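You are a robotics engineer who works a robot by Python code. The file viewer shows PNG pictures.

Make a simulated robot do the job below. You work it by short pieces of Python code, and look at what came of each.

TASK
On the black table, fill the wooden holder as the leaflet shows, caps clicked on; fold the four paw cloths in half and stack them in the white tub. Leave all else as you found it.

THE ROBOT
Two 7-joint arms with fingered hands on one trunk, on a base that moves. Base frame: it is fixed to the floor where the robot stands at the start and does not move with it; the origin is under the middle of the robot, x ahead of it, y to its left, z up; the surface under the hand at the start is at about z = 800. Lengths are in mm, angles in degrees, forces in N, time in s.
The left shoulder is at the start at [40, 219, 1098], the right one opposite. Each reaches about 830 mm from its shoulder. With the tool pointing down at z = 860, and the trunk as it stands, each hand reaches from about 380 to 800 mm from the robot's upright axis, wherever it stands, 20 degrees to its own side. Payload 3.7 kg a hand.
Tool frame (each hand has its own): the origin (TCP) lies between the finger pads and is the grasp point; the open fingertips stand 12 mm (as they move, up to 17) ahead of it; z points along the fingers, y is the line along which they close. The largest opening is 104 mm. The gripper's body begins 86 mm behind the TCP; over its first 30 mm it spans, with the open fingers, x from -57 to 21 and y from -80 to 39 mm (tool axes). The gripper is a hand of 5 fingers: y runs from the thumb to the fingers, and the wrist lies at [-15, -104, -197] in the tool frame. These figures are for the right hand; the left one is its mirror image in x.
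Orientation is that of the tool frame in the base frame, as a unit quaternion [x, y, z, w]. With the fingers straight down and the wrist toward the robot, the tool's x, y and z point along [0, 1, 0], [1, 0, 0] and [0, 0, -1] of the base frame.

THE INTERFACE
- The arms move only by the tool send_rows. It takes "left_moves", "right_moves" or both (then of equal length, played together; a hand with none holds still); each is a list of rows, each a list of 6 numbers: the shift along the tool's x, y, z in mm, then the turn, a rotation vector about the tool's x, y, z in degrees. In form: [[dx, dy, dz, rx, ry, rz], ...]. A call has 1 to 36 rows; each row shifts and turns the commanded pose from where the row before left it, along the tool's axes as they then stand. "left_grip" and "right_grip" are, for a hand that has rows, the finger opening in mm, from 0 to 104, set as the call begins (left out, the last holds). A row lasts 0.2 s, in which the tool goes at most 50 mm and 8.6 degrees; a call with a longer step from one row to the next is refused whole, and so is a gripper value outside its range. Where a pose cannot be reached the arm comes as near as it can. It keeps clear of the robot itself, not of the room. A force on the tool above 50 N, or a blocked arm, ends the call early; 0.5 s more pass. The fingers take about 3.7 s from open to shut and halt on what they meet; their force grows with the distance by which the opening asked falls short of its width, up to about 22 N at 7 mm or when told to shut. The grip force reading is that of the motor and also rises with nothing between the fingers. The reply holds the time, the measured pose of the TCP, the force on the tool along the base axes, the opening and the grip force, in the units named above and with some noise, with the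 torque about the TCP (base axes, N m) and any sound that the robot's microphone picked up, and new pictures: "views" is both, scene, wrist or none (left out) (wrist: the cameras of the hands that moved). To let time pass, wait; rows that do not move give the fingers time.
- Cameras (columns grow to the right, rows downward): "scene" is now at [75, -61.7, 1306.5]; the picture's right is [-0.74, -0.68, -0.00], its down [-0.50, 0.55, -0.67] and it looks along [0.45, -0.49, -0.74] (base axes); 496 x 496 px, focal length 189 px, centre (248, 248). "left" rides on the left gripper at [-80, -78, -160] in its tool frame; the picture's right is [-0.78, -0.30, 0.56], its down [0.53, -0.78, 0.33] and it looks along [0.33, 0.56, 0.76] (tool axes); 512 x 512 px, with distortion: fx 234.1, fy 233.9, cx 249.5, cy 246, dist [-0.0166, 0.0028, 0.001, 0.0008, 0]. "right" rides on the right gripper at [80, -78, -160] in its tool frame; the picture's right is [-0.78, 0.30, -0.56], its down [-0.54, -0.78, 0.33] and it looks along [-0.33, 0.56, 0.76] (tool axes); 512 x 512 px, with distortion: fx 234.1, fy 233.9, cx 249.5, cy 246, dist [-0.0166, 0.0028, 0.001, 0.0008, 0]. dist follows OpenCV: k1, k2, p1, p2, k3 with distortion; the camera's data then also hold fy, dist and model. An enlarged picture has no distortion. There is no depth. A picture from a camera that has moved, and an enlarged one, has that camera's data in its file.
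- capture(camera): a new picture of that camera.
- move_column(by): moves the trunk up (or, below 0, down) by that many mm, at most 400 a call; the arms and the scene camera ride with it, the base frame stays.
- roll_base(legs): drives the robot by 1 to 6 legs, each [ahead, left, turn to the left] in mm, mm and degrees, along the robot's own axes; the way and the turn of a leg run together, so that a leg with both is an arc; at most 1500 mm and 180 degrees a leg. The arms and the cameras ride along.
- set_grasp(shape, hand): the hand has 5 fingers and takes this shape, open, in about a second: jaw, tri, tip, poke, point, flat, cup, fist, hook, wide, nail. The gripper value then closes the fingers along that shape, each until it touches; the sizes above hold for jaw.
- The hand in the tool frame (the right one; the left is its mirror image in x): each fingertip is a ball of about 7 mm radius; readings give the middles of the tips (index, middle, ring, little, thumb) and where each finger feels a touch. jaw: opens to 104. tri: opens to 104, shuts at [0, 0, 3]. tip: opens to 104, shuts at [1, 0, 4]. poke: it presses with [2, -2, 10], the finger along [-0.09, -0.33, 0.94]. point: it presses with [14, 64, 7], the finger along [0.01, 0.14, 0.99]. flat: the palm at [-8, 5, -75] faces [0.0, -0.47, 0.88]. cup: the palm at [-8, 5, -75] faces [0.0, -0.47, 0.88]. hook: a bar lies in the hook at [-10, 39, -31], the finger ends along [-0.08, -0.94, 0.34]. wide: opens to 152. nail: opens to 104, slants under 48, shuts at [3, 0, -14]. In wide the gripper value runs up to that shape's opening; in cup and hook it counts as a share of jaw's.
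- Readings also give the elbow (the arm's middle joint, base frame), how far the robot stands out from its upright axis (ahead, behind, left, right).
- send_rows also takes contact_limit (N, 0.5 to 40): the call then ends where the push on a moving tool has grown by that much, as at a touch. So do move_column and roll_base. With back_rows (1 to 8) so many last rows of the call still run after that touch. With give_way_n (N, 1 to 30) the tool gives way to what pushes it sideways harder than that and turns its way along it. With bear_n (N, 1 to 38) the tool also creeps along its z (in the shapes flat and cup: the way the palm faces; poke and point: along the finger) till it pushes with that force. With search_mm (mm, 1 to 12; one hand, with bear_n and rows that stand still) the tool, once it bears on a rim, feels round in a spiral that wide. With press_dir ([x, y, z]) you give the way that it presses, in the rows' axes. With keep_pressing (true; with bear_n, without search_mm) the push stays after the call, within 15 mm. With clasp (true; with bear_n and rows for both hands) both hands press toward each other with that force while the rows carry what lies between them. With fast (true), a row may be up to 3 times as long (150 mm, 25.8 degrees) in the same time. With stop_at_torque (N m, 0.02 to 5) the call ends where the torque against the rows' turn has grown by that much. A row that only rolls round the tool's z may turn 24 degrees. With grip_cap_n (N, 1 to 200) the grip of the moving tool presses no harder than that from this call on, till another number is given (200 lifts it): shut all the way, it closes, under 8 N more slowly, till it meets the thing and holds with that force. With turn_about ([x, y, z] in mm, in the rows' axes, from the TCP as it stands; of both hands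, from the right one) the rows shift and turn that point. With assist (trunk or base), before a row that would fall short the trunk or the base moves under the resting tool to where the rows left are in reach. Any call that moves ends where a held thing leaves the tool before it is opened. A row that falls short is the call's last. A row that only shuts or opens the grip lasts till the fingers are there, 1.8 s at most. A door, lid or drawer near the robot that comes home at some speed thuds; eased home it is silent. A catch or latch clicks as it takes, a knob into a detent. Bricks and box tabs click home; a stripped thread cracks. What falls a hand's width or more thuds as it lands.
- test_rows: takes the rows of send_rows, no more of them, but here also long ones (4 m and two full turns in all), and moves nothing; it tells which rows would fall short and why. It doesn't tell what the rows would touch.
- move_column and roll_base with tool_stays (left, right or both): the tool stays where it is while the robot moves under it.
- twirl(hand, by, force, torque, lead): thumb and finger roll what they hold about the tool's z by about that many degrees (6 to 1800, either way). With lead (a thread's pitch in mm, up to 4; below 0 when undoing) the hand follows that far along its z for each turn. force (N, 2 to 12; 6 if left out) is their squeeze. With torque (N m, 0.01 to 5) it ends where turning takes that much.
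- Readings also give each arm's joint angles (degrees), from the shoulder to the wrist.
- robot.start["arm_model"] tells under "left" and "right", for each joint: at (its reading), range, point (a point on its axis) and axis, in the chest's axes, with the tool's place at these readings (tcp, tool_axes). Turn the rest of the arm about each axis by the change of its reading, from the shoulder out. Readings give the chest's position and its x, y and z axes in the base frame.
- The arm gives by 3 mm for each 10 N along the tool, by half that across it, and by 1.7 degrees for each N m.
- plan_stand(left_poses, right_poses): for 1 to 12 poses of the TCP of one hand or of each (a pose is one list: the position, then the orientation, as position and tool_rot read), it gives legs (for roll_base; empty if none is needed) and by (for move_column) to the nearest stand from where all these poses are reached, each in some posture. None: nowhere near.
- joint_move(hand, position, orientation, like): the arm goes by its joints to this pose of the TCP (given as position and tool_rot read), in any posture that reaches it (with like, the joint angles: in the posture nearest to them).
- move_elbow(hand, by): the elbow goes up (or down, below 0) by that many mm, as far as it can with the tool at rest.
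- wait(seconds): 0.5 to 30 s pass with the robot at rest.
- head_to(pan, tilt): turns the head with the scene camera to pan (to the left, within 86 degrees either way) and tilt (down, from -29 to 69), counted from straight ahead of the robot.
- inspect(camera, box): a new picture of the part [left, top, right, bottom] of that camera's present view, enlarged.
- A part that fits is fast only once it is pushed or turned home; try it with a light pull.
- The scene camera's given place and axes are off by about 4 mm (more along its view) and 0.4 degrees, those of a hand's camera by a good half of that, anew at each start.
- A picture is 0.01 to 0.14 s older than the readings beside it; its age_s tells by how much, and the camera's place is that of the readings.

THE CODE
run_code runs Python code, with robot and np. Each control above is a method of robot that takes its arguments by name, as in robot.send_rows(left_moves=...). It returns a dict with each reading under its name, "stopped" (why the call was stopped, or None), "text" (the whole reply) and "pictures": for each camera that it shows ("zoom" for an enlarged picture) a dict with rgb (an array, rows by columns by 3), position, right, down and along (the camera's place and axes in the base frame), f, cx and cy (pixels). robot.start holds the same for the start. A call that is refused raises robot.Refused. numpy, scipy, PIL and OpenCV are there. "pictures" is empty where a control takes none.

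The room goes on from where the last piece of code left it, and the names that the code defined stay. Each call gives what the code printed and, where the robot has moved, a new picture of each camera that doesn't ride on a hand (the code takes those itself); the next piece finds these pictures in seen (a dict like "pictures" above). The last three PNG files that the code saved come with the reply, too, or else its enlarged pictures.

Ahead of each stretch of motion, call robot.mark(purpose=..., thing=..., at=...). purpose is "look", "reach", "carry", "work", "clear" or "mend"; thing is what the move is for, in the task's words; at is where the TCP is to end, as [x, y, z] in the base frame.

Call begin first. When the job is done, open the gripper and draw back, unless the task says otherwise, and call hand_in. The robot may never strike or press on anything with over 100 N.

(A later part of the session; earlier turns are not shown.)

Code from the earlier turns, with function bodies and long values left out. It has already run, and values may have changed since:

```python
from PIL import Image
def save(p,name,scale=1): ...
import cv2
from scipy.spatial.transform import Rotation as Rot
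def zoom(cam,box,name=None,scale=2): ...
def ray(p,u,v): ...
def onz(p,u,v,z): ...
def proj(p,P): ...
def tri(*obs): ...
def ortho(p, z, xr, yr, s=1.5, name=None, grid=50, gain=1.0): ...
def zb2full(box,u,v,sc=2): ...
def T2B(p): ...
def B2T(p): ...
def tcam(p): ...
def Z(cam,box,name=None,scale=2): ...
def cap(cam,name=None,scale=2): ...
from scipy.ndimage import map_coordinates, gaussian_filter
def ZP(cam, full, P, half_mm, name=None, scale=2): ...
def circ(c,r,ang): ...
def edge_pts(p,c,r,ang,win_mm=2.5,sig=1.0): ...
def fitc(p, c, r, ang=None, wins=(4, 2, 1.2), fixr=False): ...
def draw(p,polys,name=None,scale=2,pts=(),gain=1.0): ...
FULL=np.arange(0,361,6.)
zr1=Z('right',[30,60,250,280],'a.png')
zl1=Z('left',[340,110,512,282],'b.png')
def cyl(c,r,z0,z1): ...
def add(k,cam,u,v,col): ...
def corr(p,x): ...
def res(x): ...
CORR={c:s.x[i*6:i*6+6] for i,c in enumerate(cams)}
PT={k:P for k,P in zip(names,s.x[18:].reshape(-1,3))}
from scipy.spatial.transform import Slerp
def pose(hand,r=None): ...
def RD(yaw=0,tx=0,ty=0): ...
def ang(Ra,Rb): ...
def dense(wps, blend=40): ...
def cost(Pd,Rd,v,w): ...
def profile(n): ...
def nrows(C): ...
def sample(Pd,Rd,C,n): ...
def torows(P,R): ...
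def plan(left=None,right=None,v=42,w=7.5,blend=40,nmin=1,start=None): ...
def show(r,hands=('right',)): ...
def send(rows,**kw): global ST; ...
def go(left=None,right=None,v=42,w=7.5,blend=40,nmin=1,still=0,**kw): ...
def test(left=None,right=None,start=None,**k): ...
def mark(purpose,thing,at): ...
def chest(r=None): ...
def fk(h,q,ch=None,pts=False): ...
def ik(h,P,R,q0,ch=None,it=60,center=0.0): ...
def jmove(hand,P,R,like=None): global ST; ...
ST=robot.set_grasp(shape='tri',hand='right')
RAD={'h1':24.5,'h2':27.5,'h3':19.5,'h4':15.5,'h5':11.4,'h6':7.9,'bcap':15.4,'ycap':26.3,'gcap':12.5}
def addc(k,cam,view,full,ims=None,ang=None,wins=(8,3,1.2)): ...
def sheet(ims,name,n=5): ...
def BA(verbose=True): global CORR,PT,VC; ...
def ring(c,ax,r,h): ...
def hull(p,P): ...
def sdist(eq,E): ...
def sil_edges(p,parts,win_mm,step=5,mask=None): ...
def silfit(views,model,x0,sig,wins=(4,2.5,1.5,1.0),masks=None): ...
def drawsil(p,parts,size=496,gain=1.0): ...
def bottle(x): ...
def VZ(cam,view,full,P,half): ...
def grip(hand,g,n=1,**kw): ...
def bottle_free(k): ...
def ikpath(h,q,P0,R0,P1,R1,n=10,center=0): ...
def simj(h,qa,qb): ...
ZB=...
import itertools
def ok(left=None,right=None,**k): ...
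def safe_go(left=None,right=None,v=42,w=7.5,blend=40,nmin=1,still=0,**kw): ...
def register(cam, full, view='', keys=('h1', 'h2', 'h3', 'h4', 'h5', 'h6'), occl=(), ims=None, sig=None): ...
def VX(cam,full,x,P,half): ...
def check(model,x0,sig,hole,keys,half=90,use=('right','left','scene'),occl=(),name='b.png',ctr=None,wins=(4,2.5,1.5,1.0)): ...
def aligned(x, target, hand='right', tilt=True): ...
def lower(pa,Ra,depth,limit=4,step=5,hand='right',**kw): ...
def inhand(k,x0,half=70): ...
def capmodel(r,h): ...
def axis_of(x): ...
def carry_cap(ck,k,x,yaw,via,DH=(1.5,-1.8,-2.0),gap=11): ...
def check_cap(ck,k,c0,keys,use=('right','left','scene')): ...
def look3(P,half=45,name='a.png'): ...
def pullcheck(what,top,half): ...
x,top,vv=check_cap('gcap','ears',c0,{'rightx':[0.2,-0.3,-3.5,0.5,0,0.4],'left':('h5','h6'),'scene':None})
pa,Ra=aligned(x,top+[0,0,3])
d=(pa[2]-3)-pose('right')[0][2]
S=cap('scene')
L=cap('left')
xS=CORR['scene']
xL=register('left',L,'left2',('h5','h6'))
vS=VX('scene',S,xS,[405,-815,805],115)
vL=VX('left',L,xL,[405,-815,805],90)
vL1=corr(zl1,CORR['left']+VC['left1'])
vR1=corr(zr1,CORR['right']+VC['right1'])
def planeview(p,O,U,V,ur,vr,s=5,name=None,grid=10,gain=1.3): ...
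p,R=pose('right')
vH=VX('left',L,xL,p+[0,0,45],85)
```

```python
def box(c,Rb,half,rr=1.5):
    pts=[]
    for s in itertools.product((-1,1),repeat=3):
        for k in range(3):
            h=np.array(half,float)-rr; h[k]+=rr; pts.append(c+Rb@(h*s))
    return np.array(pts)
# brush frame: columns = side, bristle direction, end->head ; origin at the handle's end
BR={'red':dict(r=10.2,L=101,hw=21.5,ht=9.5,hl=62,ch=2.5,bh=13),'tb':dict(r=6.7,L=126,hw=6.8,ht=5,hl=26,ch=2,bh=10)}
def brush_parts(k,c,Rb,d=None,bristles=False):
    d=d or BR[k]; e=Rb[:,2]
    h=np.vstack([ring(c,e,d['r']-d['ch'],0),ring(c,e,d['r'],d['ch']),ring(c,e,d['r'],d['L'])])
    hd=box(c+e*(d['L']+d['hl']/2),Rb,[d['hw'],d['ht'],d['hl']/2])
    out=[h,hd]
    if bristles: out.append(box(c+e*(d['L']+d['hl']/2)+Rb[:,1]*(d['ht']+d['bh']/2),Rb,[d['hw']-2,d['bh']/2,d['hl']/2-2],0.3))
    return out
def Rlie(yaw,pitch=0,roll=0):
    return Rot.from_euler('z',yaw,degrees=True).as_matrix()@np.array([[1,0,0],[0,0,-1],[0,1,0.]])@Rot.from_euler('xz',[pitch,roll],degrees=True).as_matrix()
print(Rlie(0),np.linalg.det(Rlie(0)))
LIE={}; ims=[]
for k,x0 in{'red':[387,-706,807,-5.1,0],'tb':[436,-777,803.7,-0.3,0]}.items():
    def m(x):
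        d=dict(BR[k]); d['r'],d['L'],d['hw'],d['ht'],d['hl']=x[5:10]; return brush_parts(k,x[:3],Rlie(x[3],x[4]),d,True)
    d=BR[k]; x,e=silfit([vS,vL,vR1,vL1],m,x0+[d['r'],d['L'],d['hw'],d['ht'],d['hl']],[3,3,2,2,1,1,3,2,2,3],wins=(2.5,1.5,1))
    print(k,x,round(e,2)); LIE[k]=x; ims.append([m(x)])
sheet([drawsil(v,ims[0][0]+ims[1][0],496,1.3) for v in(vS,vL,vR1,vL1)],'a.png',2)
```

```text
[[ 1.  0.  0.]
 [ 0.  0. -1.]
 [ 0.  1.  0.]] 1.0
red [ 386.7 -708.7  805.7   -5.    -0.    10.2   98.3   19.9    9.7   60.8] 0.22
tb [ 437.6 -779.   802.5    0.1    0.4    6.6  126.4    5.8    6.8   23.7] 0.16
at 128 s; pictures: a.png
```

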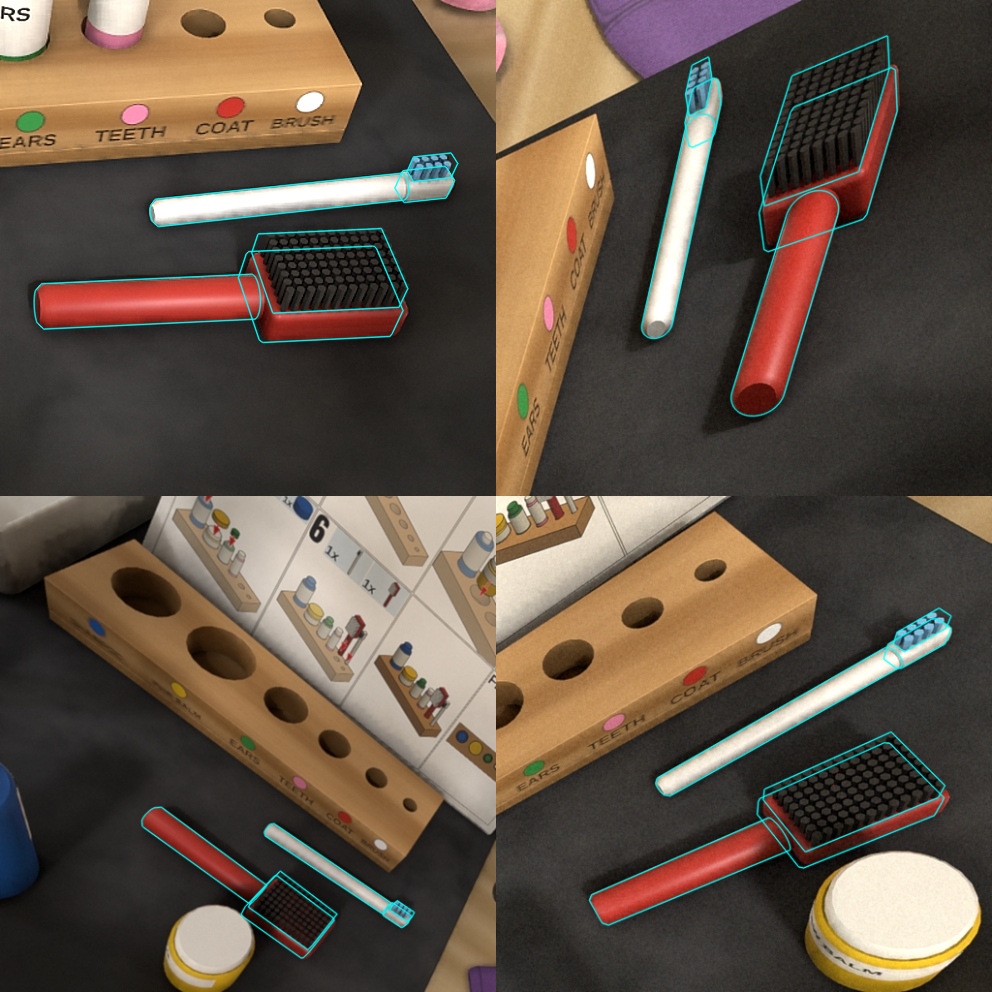

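```python
BR['red'].update(r=10.2,L=100,hw=20,ht=10,hl=61); BR['tb'].update(r=6.6,L=126,hw=6.2,ht=6.5,hl=24)
def Rstand(psi,ta=0,tl=0):
    b=np.radians(177.5+psi); bv=np.array([np.cos(b),np.sin(b),0]); e=np.array([0,0,1.])
    M=np.stack([np.cross(bv,e),bv,e],1); ax=np.array([np.tan(np.radians(ta)),np.tan(np.radians(tl)),1]); ax/=np.linalg.norm(ax)
    v=np.cross([0,0,1],ax); n=np.linalg.norm(v)
    return (Rot.from_rotvec(v/n*np.arcsin(n)).as_matrix() if n>1e-9 else np.eye(3))@M
def brush_plan(k,lie,s,zt,theta,phi,psi,hole,dy=0):
    Rb=Rlie(lie[3]); c=np.array(lie[:3]); g=c+Rb[:,2]*s+Rb[:,0]*dy; g[2]=zt
    Rp=RD(lie[3],-theta,phi); Q=Rstand(psi)@Rb.T
    def at(bottom): return np.array(bottom)+Q@(g-c)
    return g,Rp,at,Q@Rp
def trace(wps,q0,extra={},step=3):
    Pd,Rd=dense(wps); C=cost(Pd,Rd,42,7.5); P,R=sample(Pd,Rd,C,nrows(C)); q=np.array(q0,float)
    for i,(p,Rm) in enumerate(zip(P,R)):
        q,e,el=ik('right',p,Rm,q,it=25,center=0.15)
        if i%step==0 or i==len(P)-1: print(i,p.round(0),'cam',(p+Rm@[80,-78,-160]).round(0),'wr',(p+Rm@[-15,-104,-197]).round(0),*[f'{k} {(p+Rm@v).round(0)}' for k,v in extra.items()],'q',q.round(0),'el',el.round(0),round(e,1))
    return q
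g,Rp,at,Rf=brush_plan('red',LIE['red'],137,810.5,0,10,5,'h5')
p,R=pose('right'); endt=Rp.T@(LIE['red'][:3]-g)
way1=[(p+[0,0,50],R,25),(p+[-90,-60,40],RD(5),60),(g+[0,-8,50],Rp)]
Rm=Slerp([0,1],Rot.from_matrix([Rp,Rf]))
top5=at(PT['h5']+[0,0,14])
way2=[(g+[0,0,70],Rp,45),(g+[30,0,165],Rm(0.5).as_matrix(),60),(top5+[-45,-5,20],Rf,35),(top5,Rf)]
q=trace([(p,R)]+way1+[(g,Rp,0)],ST['right_joint angles'])
q=trace([(g,Rp)]+way2+[(top5-[0,0,43],Rf)],q,{'end':endt},2)
print(ok(right=way1+[(g,Rp,0)]+way2+[(top5-[0,0,43],Rf)],v=50,w=8.5))
```

```text
0 [ 538. -730.  908.] cam [ 444. -674. 1069.] wr [ 442. -773. 1105.] q [ 78.  38. -69.  76.  64. -67.  24.] el [ 200. -930. 1053.] 0.0
3 [ 504. -753.  954.] cam [ 413. -690. 1115.] wr [ 405. -789. 1151.] q [ 81.  44. -66.  87.  64. -75.  30.] el [ 181. -959. 1068.] 0.0
6 [ 417. -817.  911.] cam [ 338. -750. 1076.] wr [ 313. -848. 1106.] q [ 70.  65. -64. 109.  62. -70.  46.] el [   90. -1032.  1056.] 0.0
9 [ 375. -847.  824.] cam [ 302. -790.  996.] wr [ 267. -887. 1016.] q [ 50.  75. -61. 115.  54. -54.  56.] el [   28. -1056.  1043.] 0.0
10 [ 375. -845.  810.] cam [ 302. -788.  982.] wr [ 267. -885. 1002.] q [ 47.  74. -59. 114.  52. -53.  57.] el [   29. -1054.  1035.] 0.0
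0 [ 375. -845.  810.] cam [ 302. -788.  982.] wr [ 267. -885. 1002.] end [ 387. -709.  806.] q [ 45.  73. -57. 114.  52. -54.  56.] el [   28. -1053.  1032.] 0.0
2 [ 375. -845.  853.] cam [ 301. -787. 1024.] wr [ 267. -885. 1045.] end [ 386. -709.  848.] q [ 48.  74. -52. 116.  57. -60.  53.] el [   28. -1055.  1041.] 0.0
4 [ 381. -845.  901.] cam [ 279. -778. 1053.] wr [ 254. -876. 1082.] end [ 376. -710.  878.] q [ 52.  76. -50. 120.  56. -61.  45.] el [   25. -1058.  1051.] 0.0
6 [ 388. -845.  923.] cam [ 256. -776. 1048.] wr [ 241. -872. 1089.] end [ 367. -717.  879.] q [ 51.  77. -49. 124.  50. -57.  37.] el [   19. -1060.  1056.] 0.0
8 [ 395. -845.  945.] cam [ 237. -782. 1040.] wr [ 230. -872. 1093.] end [ 363. -729.  880.] q [ 50.  79. -47. 126.  46. -51.  28.] el [    9. -1064.  1063.] 0.0
10 [ 403. -845.  967.] cam [ 225. -796. 1029.] wr [ 223. -878. 1095.] end [ 365. -745.  880.] q [ 48.  82. -46. 127.  43. -43.  18.] el [   -1. -1067.  1069.] 0.0
12 [ 416. -843.  980.] cam [ 226. -816. 1011.] wr [ 226. -888. 1088.] end [ 378. -764.  875.] q [ 46.  83. -45. 125.  41. -34.   7.] el [   -6. -1068.  1071.] 0.0
14 [ 434. -841.  988.] cam [ 239. -840.  990.] wr [ 238. -900. 1076.] end [ 402. -783.  868.] q [ 45.  82. -46. 122.  42. -23.  -9.] el [   -4. -1067.  1067.] 0.0
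16 [ 452. -838.  996.] cam [ 261. -869.  972.] wr [ 255. -916. 1066.] end [ 430. -803.  865.] q [ 50.  81. -53. 116.  58. -13. -38.] el [    2. -1066.  1067.] 0.0
18 [ 470. -835. 1004.] cam [ 291. -900.  961.] wr [ 278. -934. 1060.] end [ 463. -822.  867.] q [  44.   77.  -45.  109.  110.  -13. -105.] el [   13. -1061.  1050.] 0.0
20 [ 518. -830.  987.] cam [ 350. -915.  936.] wr [ 331. -942. 1036.] end [ 523. -830.  850.] q [  31.   54.  -17.   96.  101.  -36. -123.] el [   59. -1007.   946.] 0.0
22 [ 526. -829.  945.] cam [ 358. -914.  894.] wr [ 340. -941.  994.] end [ 531. -829.  808.] q [  26.   42.   -6.   92.   94.  -44. -129.] el [  64. -964.  895.] 0.0
['every row is in reach']
at 128 s; pictures: scene
```

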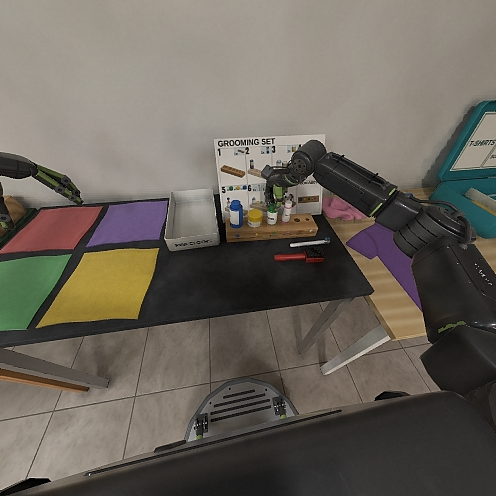

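```python
mark('clear','green cap',p+[0,0,50])
grip('right',38)
mark('reach','red coat brush',g)
safe_go(right=way1,right_grip=58,still=1)
Rr=cap('right','a.png'); vs=[VZ('right','',Rr,LIE['red'][:3]+[-7,-85,5],95)]
mr=lambda x:brush_parts('red',x[:3],Rlie(x[3],x[4]),None,True)
x,e=silfit(vs,mr,LIE['red'][:5],[3,3,1,2,0.1],wins=(3,2,1)); print(x,e)
sheet([drawsil(vs[0],mr(x),992,1.5)],'b.png',1)
```

```text
right p [ 537.8 -730.4  907.2] eul [ 0.7  0.3 14.5] F [ 0.4 -0.3  0.1] open 40.3 grip 0.1 q [ 80.  38. -71.  77.  65. -66.  25.]
t 129.5 stopped None ['left_mean force: [0.18, -0.18, 0.06]', 'right_mean force: [0.25, -0.35, 0.52]', "right joints allow a turn about the tool's z of: [110.0, -60.0]"]
right p [ 376.  -853.2  861.1] eul [10.2 -0.2 -4.9] F [ 1.4 -0.8 -0.7] open 57.4 grip 0.0 q [ 64.  77. -70. 116.  60. -56.  55.]
t 132.6 stopped None ["right joints allow a turn about the tool's z of: [130.0, -200.0]"]
[ 385.  -708.6  802.6   -4.8   -0. ] 0.11068943140688718
at 133 s; pictures: scene, a.png, b.png
```

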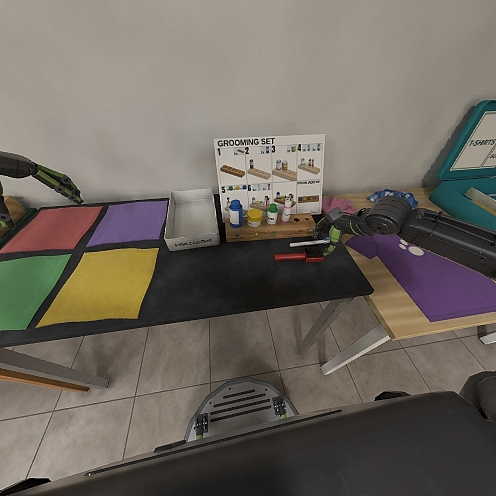

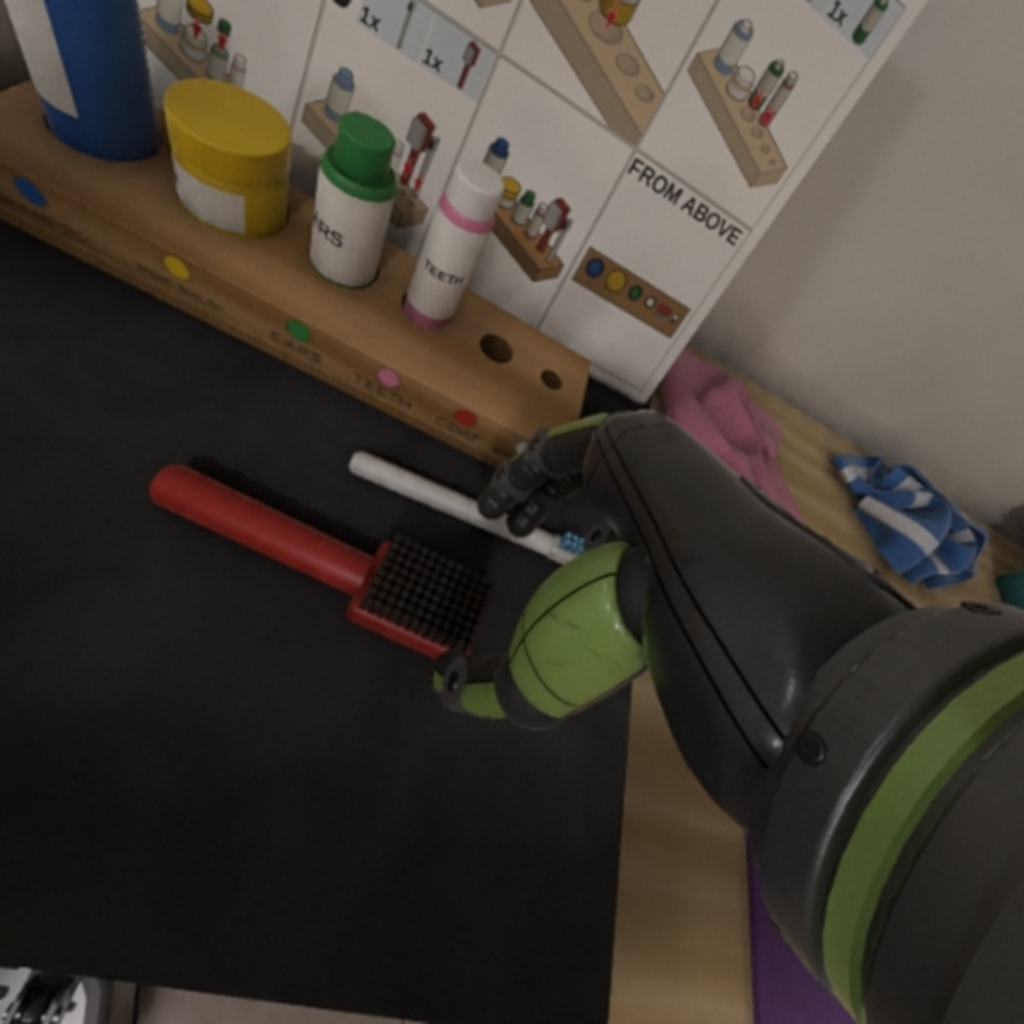

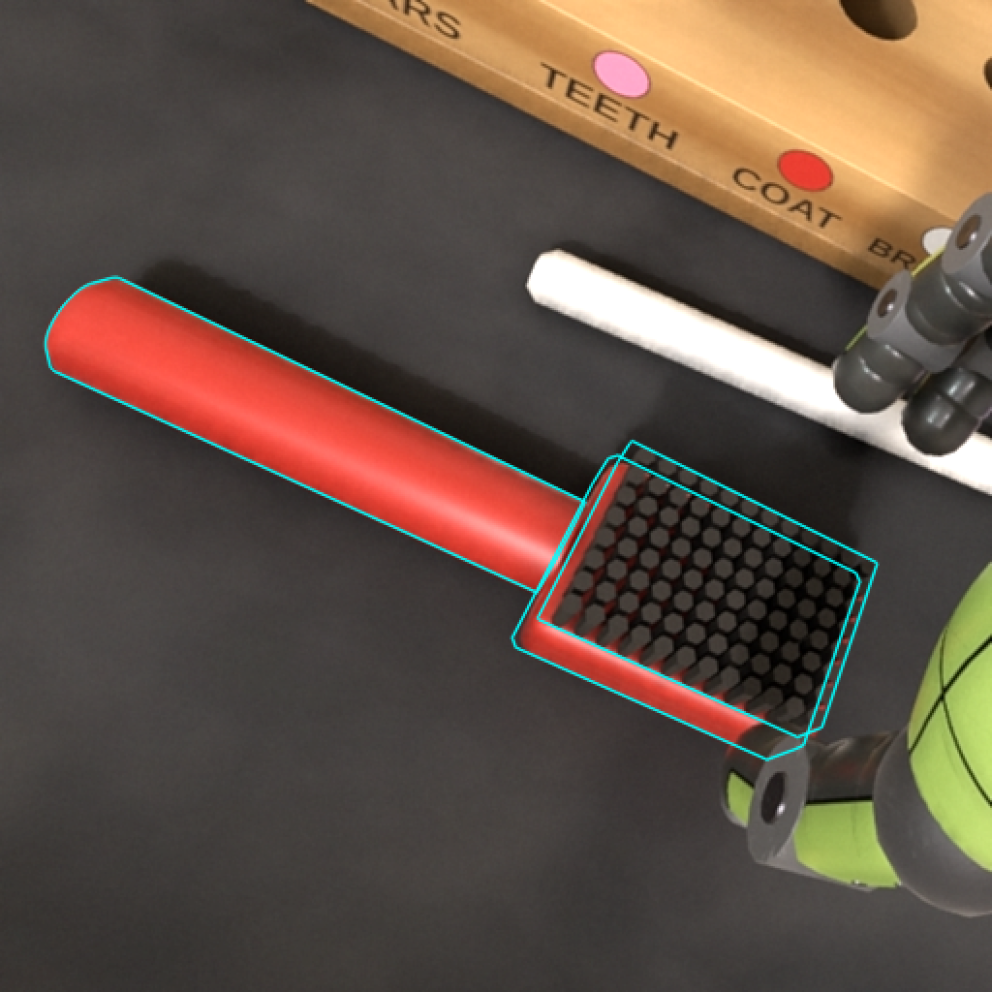

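```python
g=np.array([374.8,-845.2,809.8])
safe_go(right=[(g,Rp)],v=14,right_grip=53,contact_limit=3)
grip('right',20,grip_cap_n=22); print(ST['right_fingertips'])
Rr=cap('right','a.png'); vs=[VZ('right','',Rr,LIE['red'][:3]+[-7,-85,5],95),VX('left',cap('left'),xL,[380,-790,810],90),VX('scene',cap('scene'),xS,[380,-790,810],100)]
x,e=silfit(vs,mr,LIE['red'][:5],[3,3,1,2,1],wins=(3,2,1)); print(x,e)
sheet([drawsil(v,mr(x),496,1.3) for v in vs],'b.png',3)
```

```text
right p [ 374.3 -845.5  810.1] eul [10.2  0.3 -4.8] F [ 0.7 -0.6  2.1] open 52.8 grip 0.0 q [ 58.  75. -72. 114.  53. -51.  59.]
t 135.2 stopped None ['right_touch: [-, [-13.4, 30.9, 10.5], -, -, -]', "right joints allow a turn about the tool's z of: [130.0, -200.0]"]
right p [ 374.4 -845.3  810. ] eul [10.2  0.3 -4.8] F [ 2.2 -0.3  1.7] open 34.2 grip 21.9 q [ 58.  75. -72. 114.  53. -51.  59.]
t 136.5 stopped None ['left_mean force: [-0.04, -0.04, -0.17]', 'right_mean force: [1.43, -1.31, 2.12]', 'right_touch: [[8.1, 20.3, 3.9], [-9.4, 21.0, 3.9], -, -, [-0.2, -20.2, 1.9]]', "right joints allow a turn about the tool's z of: [130.0, -200.0]"]
[[9.3, 25.2, 3.5], [-8.4, 24.7, 3.3], [-25.4, -6.5, -60.8], [-35.3, -6.6, -66.4], [0.0, -24.2, 2.8]]
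[ 385.7 -710.8  806.2   -3.9    0.6] 0.22588919183496373
at 136 s; pictures: scene, a.png, b.png
```

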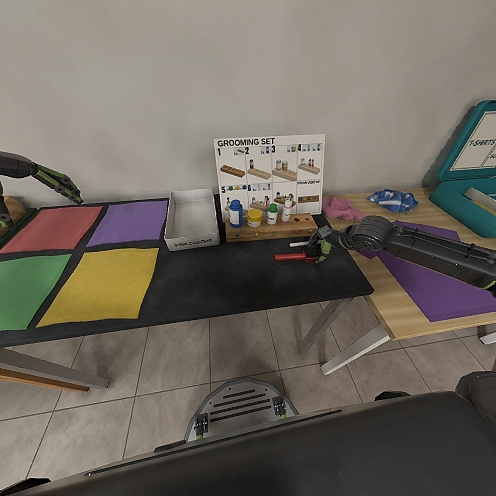

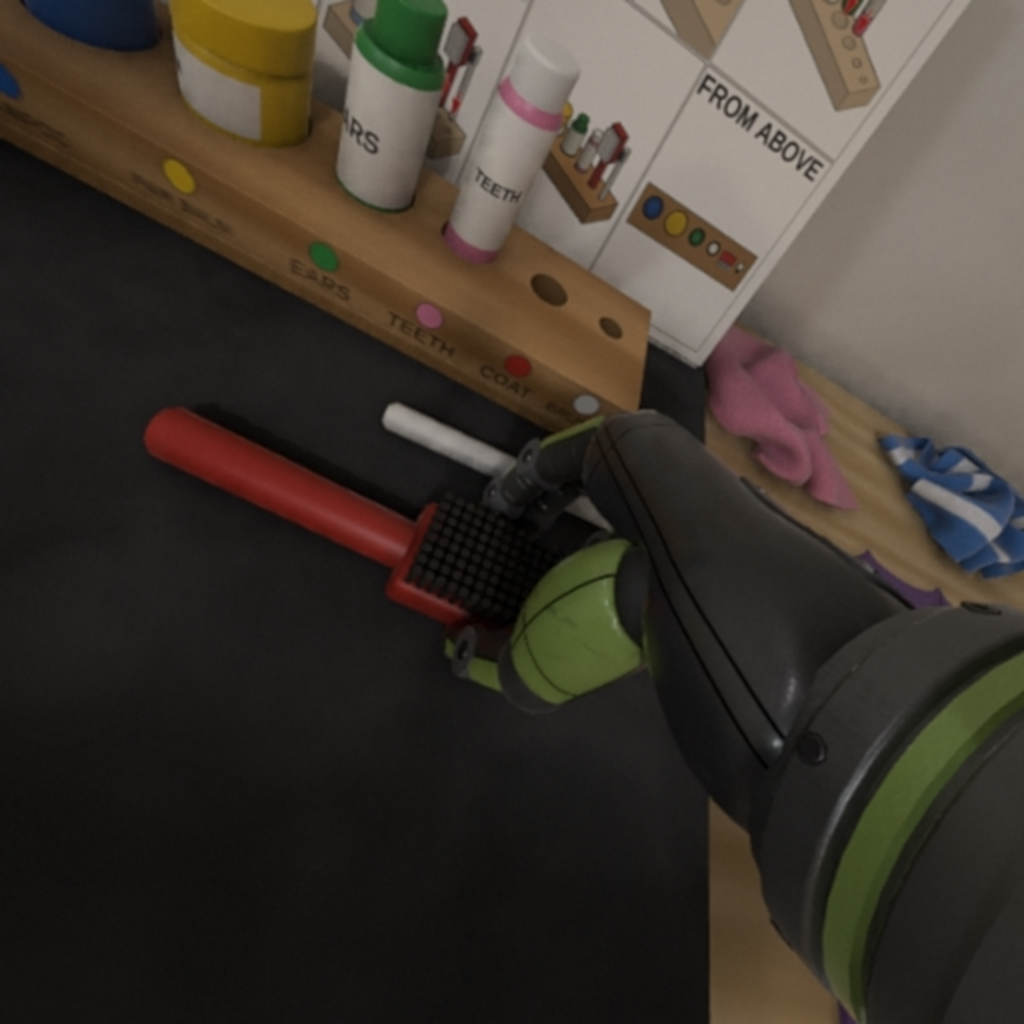

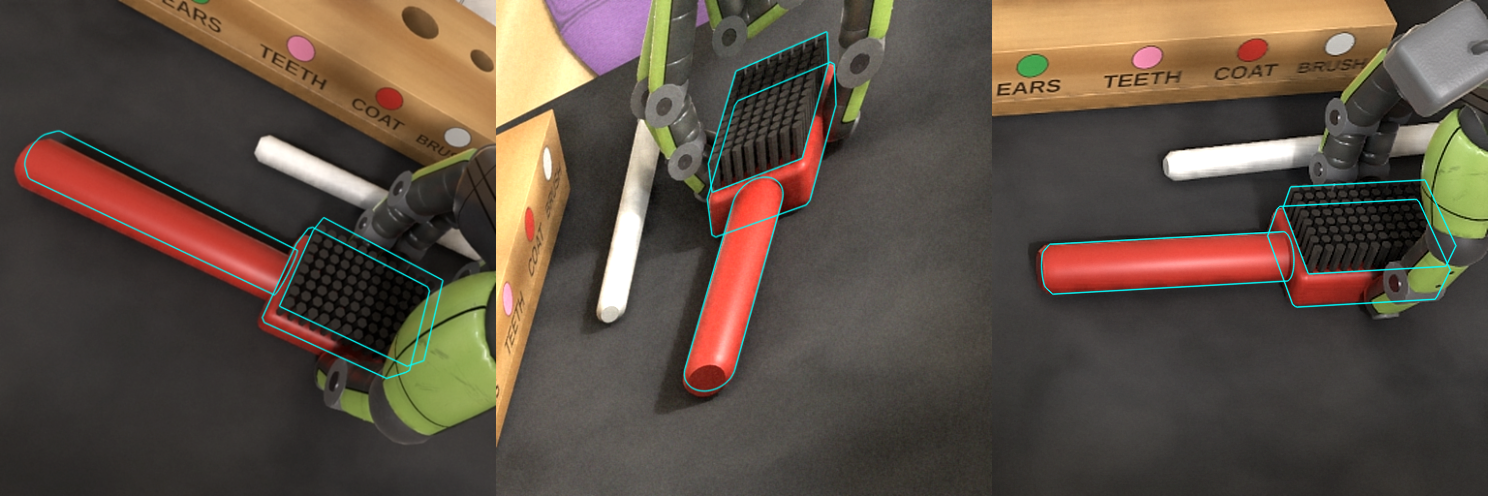

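```python
p0,R0=pose('right'); c=np.array([385.7,-709.5,805.8]); Rb=Rlie(-4.2)
Q=Rstand(5)@Rb.T; Rf=Q@R0; top5=PT['h5']+[0,0,18]+Q@(p0-c); Rm=Slerp([0,1],Rot.from_matrix([R0,Rf]))
endt=R0.T@(c-p0); Rbt=R0.T@Rb
way2=[(p0+[8,0,70],R0,45),(p0+[70,0,170],Rm(0.5).as_matrix(),60),(top5+[-35,-8,22],Rf,30),(top5,Rf)]
q=trace([(p0,R0)]+way2,ST['right_joint angles'],{'end':endt},2)
mark('carry','red coat brush into its hole in the wooden holder',top5-[0,0,47])
safe_go(right=way2,v=38,w=7,still=2)
def standmodel(k,bristles=False): return lambda x:brush_parts(k,x[:3],Rstand(x[5],x[3],x[4]),None,bristles)
p,R=pose('right'); c1=p+R@endt
cap('right','a.png')
TE=bottle_free('teeth')(np.r_[PT['h4'][:2],808.5,0,0])
vs=[VX('right',cap('right'),CORR['right'],c1+[0,0,50],110),VX('left',cap('left'),xL,c1+[0,0,60],110),VX('scene',cap('scene'),xS,c1+[0,0,60],110)]
sheet([drawsil(v,standmodel('red')(np.r_[c1,0,0,5])+[circ(PT['h5'],RAD['h5'],FULL)],496) for v in vs],'b.png',3)
```

```text
0 [ 374. -845.  810.] cam [ 302. -788.  982.] wr [ 268. -886. 1002.] end [ 386. -710.  806.] q [ 55.  74. -68. 114.  53. -51.  58.] el [   32. -1056.  1045.] 0.0
2 [ 380. -845.  852.] cam [ 306. -788. 1024.] wr [ 272. -886. 1044.] end [ 390. -709.  848.] q [ 55.  74. -60. 115.  58. -58.  54.] el [   33. -1056.  1048.] 0.0
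4 [ 395. -845.  901.] cam [ 294. -779. 1054.] wr [ 270. -877. 1083.] end [ 390. -711.  879.] q [ 58.  74. -56. 117.  57. -61.  45.] el [   38. -1055.  1052.] 0.0
6 [ 410. -845.  924.] cam [ 278. -776. 1051.] wr [ 264. -873. 1091.] end [ 389. -717.  882.] q [ 58.  74. -54. 119.  52. -58.  35.] el [   37. -1055.  1052.] 0.0
8 [ 424. -845.  947.] cam [ 267. -782. 1044.] wr [ 260. -873. 1097.] end [ 392. -729.  884.] q [ 57.  74. -52. 119.  48. -52.  25.] el [   35. -1056.  1053.] 0.0
10 [ 438. -845.  970.] cam [ 261. -795. 1035.] wr [ 260. -879. 1100.] end [ 401. -745.  886.] q [ 56.  75. -50. 119.  47. -45.  13.] el [   31. -1057.  1054.] 0.0
12 [ 451. -844.  985.] cam [ 261. -815. 1018.] wr [ 261. -888. 1094.] end [ 413. -764.  882.] q [ 54.  76. -49. 118.  46. -36.  -0.] el [   25. -1059.  1054.] 0.0
14 [ 462. -843.  993.] cam [ 267. -840.  996.] wr [ 266. -901. 1082.] end [ 429. -783.  874.] q [ 52.  77. -50. 116.  49. -25. -17.] el [   20. -1060.  1054.] 0.0
16 [ 473. -841. 1000.] cam [ 281. -869.  979.] wr [ 276. -918. 1072.] end [ 450. -804.  871.] q [ 56.  77. -56. 112.  65. -15. -45.] el [   20. -1061.  1059.] 0.0
18 [ 484. -839. 1008.] cam [ 304. -900.  967.] wr [ 291. -936. 1065.] end [ 476. -824.  873.] q [  47.   75.  -46.  106.  107.  -15. -102.] el [   24. -1057.  1042.] 0.0
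20 [ 515. -833.  999.] cam [ 347. -917.  948.] wr [ 328. -945. 1047.] end [ 519. -831.  863.] q [  33.   56.  -18.   96.  102.  -35. -120.] el [   58. -1013.   954.] 0.0
21 [ 527. -830.  992.] cam [ 358. -914.  940.] wr [ 340. -942. 1040.] end [ 531. -829.  855.] q [  33.   49.  -14.   94.   97.  -40. -121.] el [  71. -992.  932.] 0.0
right p [ 526.1 -829.9  991.1] eul [-79.8  -0.6  91.9] F [-0.4 -0.9  1.7] open 33.1 grip 21.6 q [  56.   68.  -57.   95.  134.  -18. -140.]
t 141.9 stopped None ['left_mean force: [0.21, -0.15, -0.1]', 'right_mean force: [-0.63, -0.8, 1.54]', 'right_touch: [[7.7, 20.0, 3.5], [-9.1, 19.6, 3.7], -, -, [0.1, -20.0, 2.8]]', "right joints allow a turn about the tool's z of: [120.0, -220.0]"]
at 142 s; pictures: scene, a.png, b.png
```

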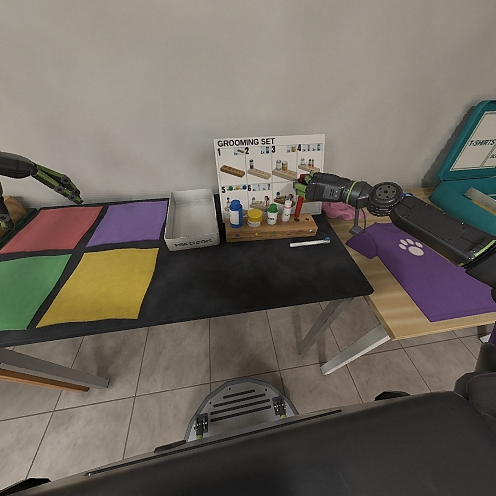

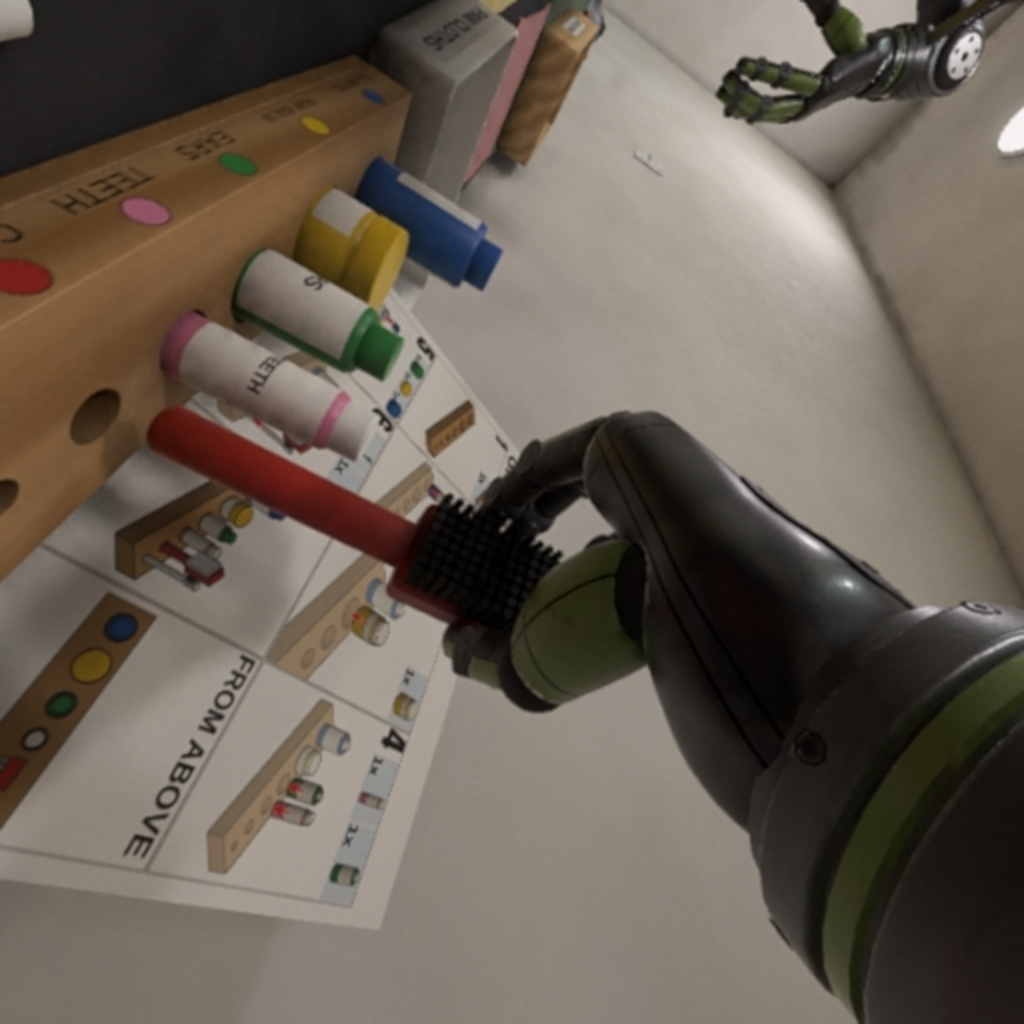

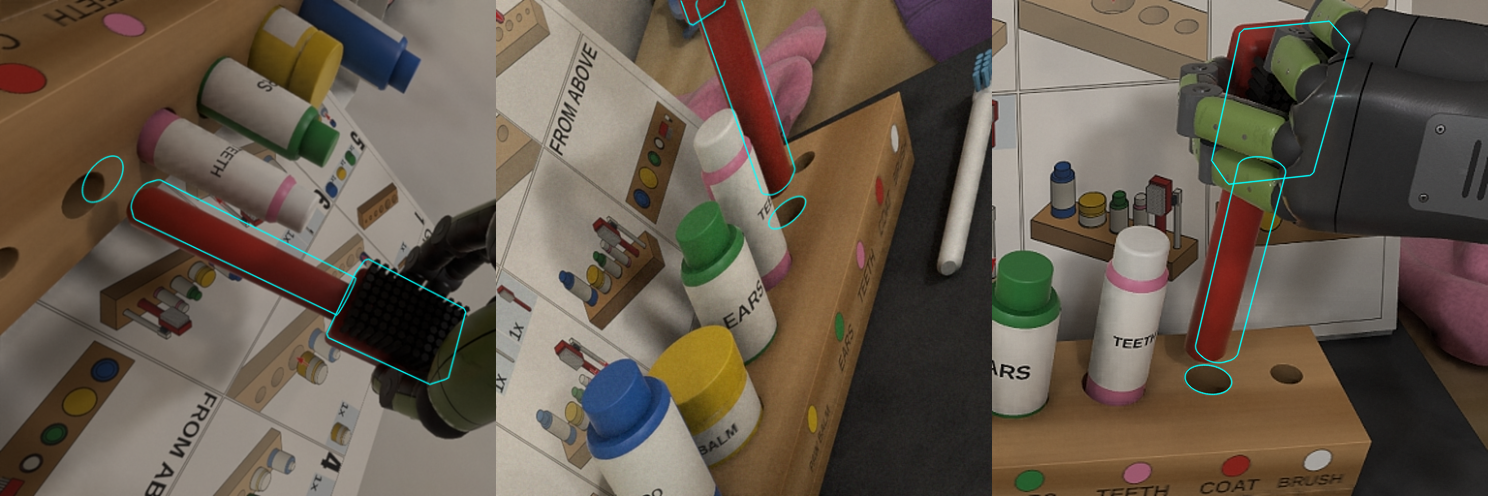

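```python
def darkinit(cam,full,x0,key):
    z=corr(ZP(cam,corr(full,x0),PT[key],45),x0); gimg=gaussian_filter(z['rgb'].astype(float).mean(2),1.5)
    uv=proj(z,PT[key]); poly=proj(z,circ(PT[key],RAD[key],FULL))-uv; ppm=z['f']/((PT[key]-z['position'])@z['along'])
    n=int(np.abs(poly).max()*1.5)+3; K=np.zeros((2*n+1,2*n+1),np.float32); K2=K.copy()
    cv2.fillPoly(K,[np.round(poly+n).astype(np.int32)],1); cv2.fillPoly(K2,[np.round(poly*1.4+n).astype(np.int32)],1); K2-=K
    sc=cv2.filter2D(np.log(gimg+5).astype(np.float32),-1,K2/K2.sum()-K/K.sum())
    yy,xx=np.mgrid[:sc.shape[0],:sc.shape[1]]; sc[np.hypot(xx-uv[0],yy-uv[1])>16*ppm]=-9
    j=np.unravel_index(np.argmax(sc),sc.shape); d=(np.array([j[1],j[0]])-uv)/ppm
    return x0+np.r_[-d,0,0,0,0]
def check_brush(k,x0,hole,keys,use=('right','left','scene'),occl=(),half=100,wins=(6,4,2.5,1.5,1)):
    model=standmodel(k); vs=[]; c=np.array(x0[:3])+[0,0,55]
    for cam in use:
        full=cap(cam)
        if cam=='right': VC['tmp']=darkinit(cam,full,CORR[cam],hole)-CORR[cam]; print('init',VC['tmp'])
        xx=register(cam,full,{'left':'left2','right':'tmp','scene':''}[cam],keys[cam],list(model(np.array(x0,float)))+list(occl)); vs.append(VX(cam,full,xx,c,half))
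    hm=lambda x:model(np.r_[x,x0[5]])[:1]
    x,e=silfit(vs,hm,x0[:5],[4,4,3,3,3],wins); print('fit',x,round(e,2),'to hole',PT[hole]-x[:3])
    if len(vs)>2:
        for i in range(3): print('  ',silfit([v for j,v in enumerate(vs) if j!=i],hm,x,[3,3,3,3,3],(1.5,1))[0])
    x=np.r_[x,x0[5]]
    sheet([drawsil(p,model(x)+[circ(PT[hole],RAD[hole],FULL)],496) for p in vs],'b.png',len(vs))
    return x,vs
x,vs=check_brush('red',np.r_[c1+[0,5,0],0,0,5],'h5',{'right':('h5','h6'),'left':('h5','h6'),'scene':('h5','h6')},occl=TE)
```

```text
init [ 8.4 -6.9  0.   0.   0.   0. ]
right reg [-4.72 -0.4   0.89 -0.02  0.79  0.15] 0.06 {'h5': 60}
left reg [ 0.26  0.4  -0.02  0.02 -0.02  0.03] 0.16 {'h5': 37, 'h6': 44}
scene reg [-0.1   0.24 -0.4   0.01  0.02 -0.03] 0.09 {'h5': 50, 'h6': 60}
fit [ 529.4 -822.3  856.3    0.     0. ] 0.27 to hole [  1.7  -6.3 -19. ]
   [ 529.6 -822.5  856.1    0.     0. ]
   [ 529.2 -822.3  856.3    0.     0. ]
   [ 529.5 -822.1  856.6    0.     0. ]
at 142 s; pictures: b.png
```

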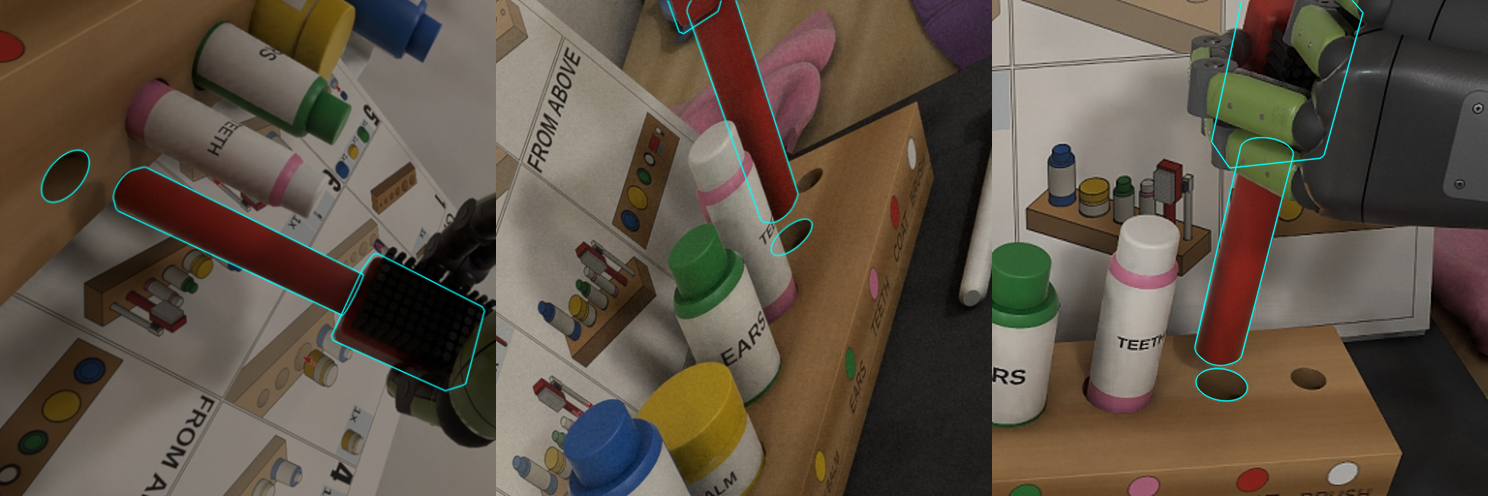

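```python
def Rstand(psi,ta=0,tl=0):
    b=np.radians(177.5+psi); bv=np.array([np.cos(b),np.sin(b),0]); e=np.array([0,0,1.])
    return Rot.from_rotvec(np.radians([-tl,ta,0])).as_matrix()@np.stack([np.cross(bv,e),bv,e],1)
x,vs=check_brush('red',np.r_[x[:3],0.3,-0.3,5],'h5',{'right':('h5','h6'),'left':('h5','h6'),'scene':('h5','h6')},occl=TE,wins=(4,2.5,1.5,1))
```

```text
init [ 8.4 -6.9  0.   0.   0.   0. ]
right reg [-4.42 -0.41  0.85 -0.02  0.74  0.14] 0.07 {'h5': 60}
left reg [ 0.16  0.38 -0.01  0.02 -0.03  0.05] 0.13 {'h5': 37, 'h6': 44}
scene reg [-0.09  0.22 -0.38  0.01  0.02 -0.02] 0.09 {'h5': 51, 'h6': 60}
fit [ 529.7 -821.9  856.3   -0.5   -0.6] 0.29 to hole [  1.4  -6.7 -19. ]
   [ 529.9 -821.8  856.2   -0.7   -0.9]
   [ 529.4 -822.   856.3   -0.    -0.4]
   [ 529.7 -821.8  856.6   -0.5   -0.7]
at 142 s; pictures: b.png
```

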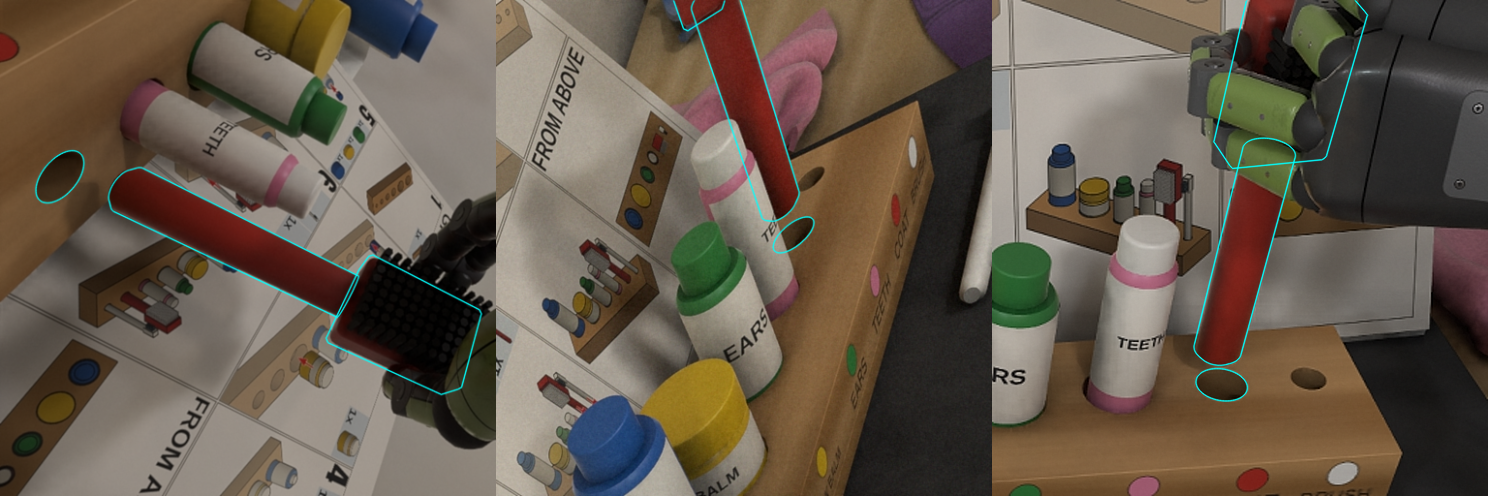

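```python
pa,Ra=aligned(x,PT['h5']+[0,0,6]); print(pa)
lower(pa,Ra,40,limit=3)
bz=pose('right')[0][2]-(pa[2]-843.4); print('bottom z',bz)
look3(PT['h5']+[0,0,50],100)
```

```text
[ 528.7 -835.2  978.2]
right p [ 528.8 -834.8  941.6] eul [-79.3   0.2  92. ] F [-0.7 -1.   3.2] open 33.1 grip 21.8 q [  43.   63.  -45.   91.  132.  -21. -146.]
t 144.9 stopped stopped in row 10 (right hand): the force on the tool changed by as much as was asked; the commanded pose now lies on the row's line, as far along as the tool got ['right_touch: [[7.7, 20.4, 4.0], [-8.8, 20.5, 3.9], -, -, [-0.9, -20.4, 3.0]]', "right joints allow a turn about the tool's z of: [120.0, -220.0]", "stopped in row 10 (right hand): the force on the tool changed by as much as was asked; the commanded pose now lies on the row's line, as far along as the tool got"]
bottom z 806.7582330273539
at 145 s; pictures: scene, a.png
```

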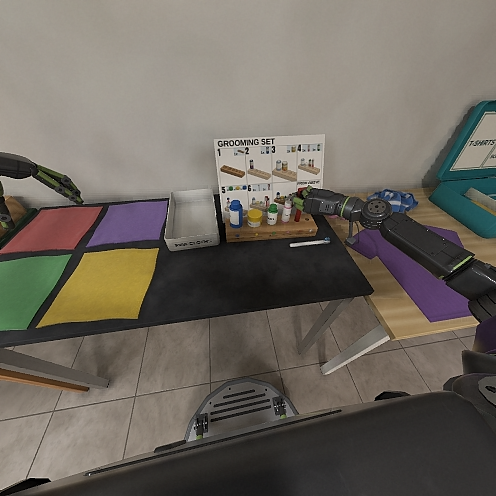

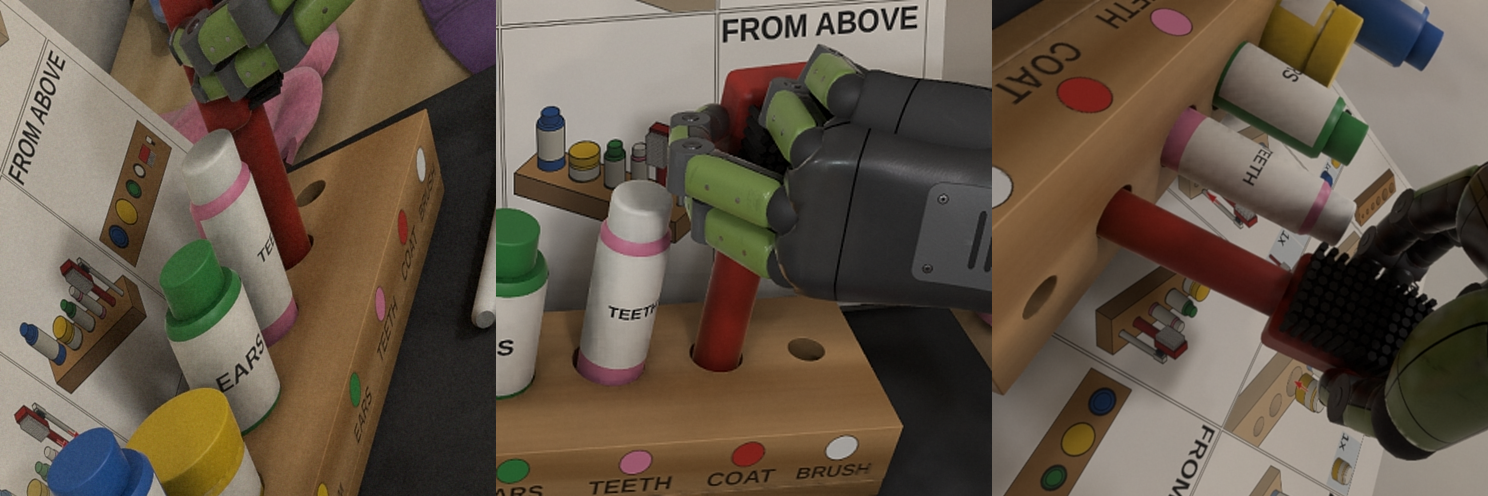

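```python
p,R=pose('right'); Rt=RD(0.1,0,5); hov=np.array([437.6-32,-779-79-1.5,842])
Rm=Slerp([0,1],Rot.from_matrix([R,Rt]))
way=[(p-R[:,2]*65+[0,0,5],R,30),(np.array([432,-850,950]),Rm(0.55).as_matrix(),40),(hov+[0,-2,45],Rt,20),(hov,Rt)]
q=trace([(p,R)]+way,ST['right_joint angles'],{'finger':np.array([0,72,-35])},2)
print(ok(right=way))
mark('clear','red coat brush',p-R[:,2]*65)
grip('right',56)
rows=plan(right=way,v=38,w=7)['right_moves']
send({'right_moves':rows[:3]}) if False else None
mark('reach','toothbrush',hov-[0,0,34])
safe_go(right=way,v=38,w=7,right_grip=62,still=1)
Rr=cap('right','a.png'); mt=lambda x:brush_parts('tb',x[:3],Rlie(x[3],x[4]),None,True)
S=cap('scene'); L=cap('left')
vs=[VZ('right','',Rr,[437,-850,803],90)]
x,e=silfit(vs,lambda x:mt(x)[:1],LIE['tb'][:5],[3,3,1,2,0.1],wins=(4,2,1)); print(x,e)
vs+=[VX('left',L,xL,[437,-850,830],80),VX('scene',S,xS,[450,-850,850],110)]
sheet([drawsil(v,mt(x),496,1.3) for v in vs],'b.png',3)
```

```text
0 [ 529. -835.  942.] cam [ 360. -919.  893.] wr [ 342. -945.  993.] finger [ 492. -764.  948.] q [  33.   55.  -26.   90.  112.  -30. -135.] el [   58. -1011.   952.] 0.0
2 [ 487. -836.  953.] cam [ 318. -920.  904.] wr [ 300. -947. 1005.] finger [ 450. -765.  959.] q [  19.   51.   -6.  101.   97.  -38. -124.] el [  26. -999.  914.] 0.0
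4 [ 458. -840.  957.] cam [ 274. -893.  923.] wr [ 264. -930. 1021.] finger [ 433. -766.  976.] q [ 12.  56.  -3. 111.  82. -33. -93.] el [   -1. -1018.   929.] 0.0
6 [ 451. -843.  955.] cam [ 257. -862.  943.] wr [ 255. -912. 1036.] finger [ 442. -770.  987.] q [ 13.  58.  -5. 116.  62. -35. -60.] el [    1. -1023.   937.] 0.0
8 [ 443. -846.  953.] cam [ 249. -834.  969.] wr [ 251. -896. 1054.] finger [ 451. -778.  995.] q [ 16.  56.  -5. 119.  51. -46. -37.] el [   12. -1017.   932.] 0.0
10 [ 436. -849.  951.] cam [ 250. -811.  998.] wr [ 253. -884. 1073.] finger [ 460. -790. 1000.] q [ 22.  56.  -8. 120.  46. -56. -19.] el [   27. -1017.   940.] 0.0
12 [ 428. -852.  941.] cam [ 260. -794. 1021.] wr [ 260. -878. 1085.] finger [ 468. -805.  993.] q [ 27.  58. -14. 119.  46. -63.  -2.] el [   38. -1022.   957.] 0.0
14 [ 421. -855.  924.] cam [ 277. -786. 1035.] wr [ 271. -877. 1087.] finger [ 475. -823.  974.] q [ 33.  61. -21. 117.  48. -67.  12.] el [   45. -1028.   975.] 0.0
16 [ 414. -858.  906.] cam [ 299. -786. 1047.] wr [ 285. -882. 1087.] finger [ 478. -843.  951.] q [ 39.  63. -28. 113.  52. -71.  25.] el [   52. -1033.   992.] 0.0
18 [ 406. -861.  885.] cam [ 325. -795. 1050.] wr [ 300. -892. 1079.] finger [ 478. -863.  921.] q [ 43.  65. -35. 109.  58. -72.  35.] el [   55. -1036.  1004.] 0.0
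20 [ 406. -860.  842.] cam [ 327. -794. 1008.] wr [ 302. -892. 1037.] finger [ 478. -862.  877.] q [ 41.  65. -41. 108.  56. -65.  38.] el [   49. -1038.  1001.] 0.0
['every row is in reach']
right p [ 528.8 -835.   941.3] eul [-79.3   0.2  92. ] F [-1.  -1.   2.4] open 55.9 grip 0.0 q [  43.   63.  -45.   91.  132.  -21. -146.]
t 146.4 stopped None ['left_mean force: [-0.06, -0.46, -0.25]', 'right_mean force: [-1.14, -0.69, 2.79]', "right joints allow a turn about the tool's z of: [120.0, -220.0]"]
right p [ 405.3 -860.1  842. ] eul [4.8 0.1 0.1] F [ 0.7 -0.8 -0.4] open 61.2 grip 0.1 q [ 25.  46. -10. 108.  45. -83.  24.]
t 152.1 stopped None ["right joints allow a turn about the tool's z of: [150.0, -180.0]"]
[ 435.1 -779.5  801.9    0.3    0.4] 0.03668314571522934
at 152 s; pictures: scene, a.png, b.png
```

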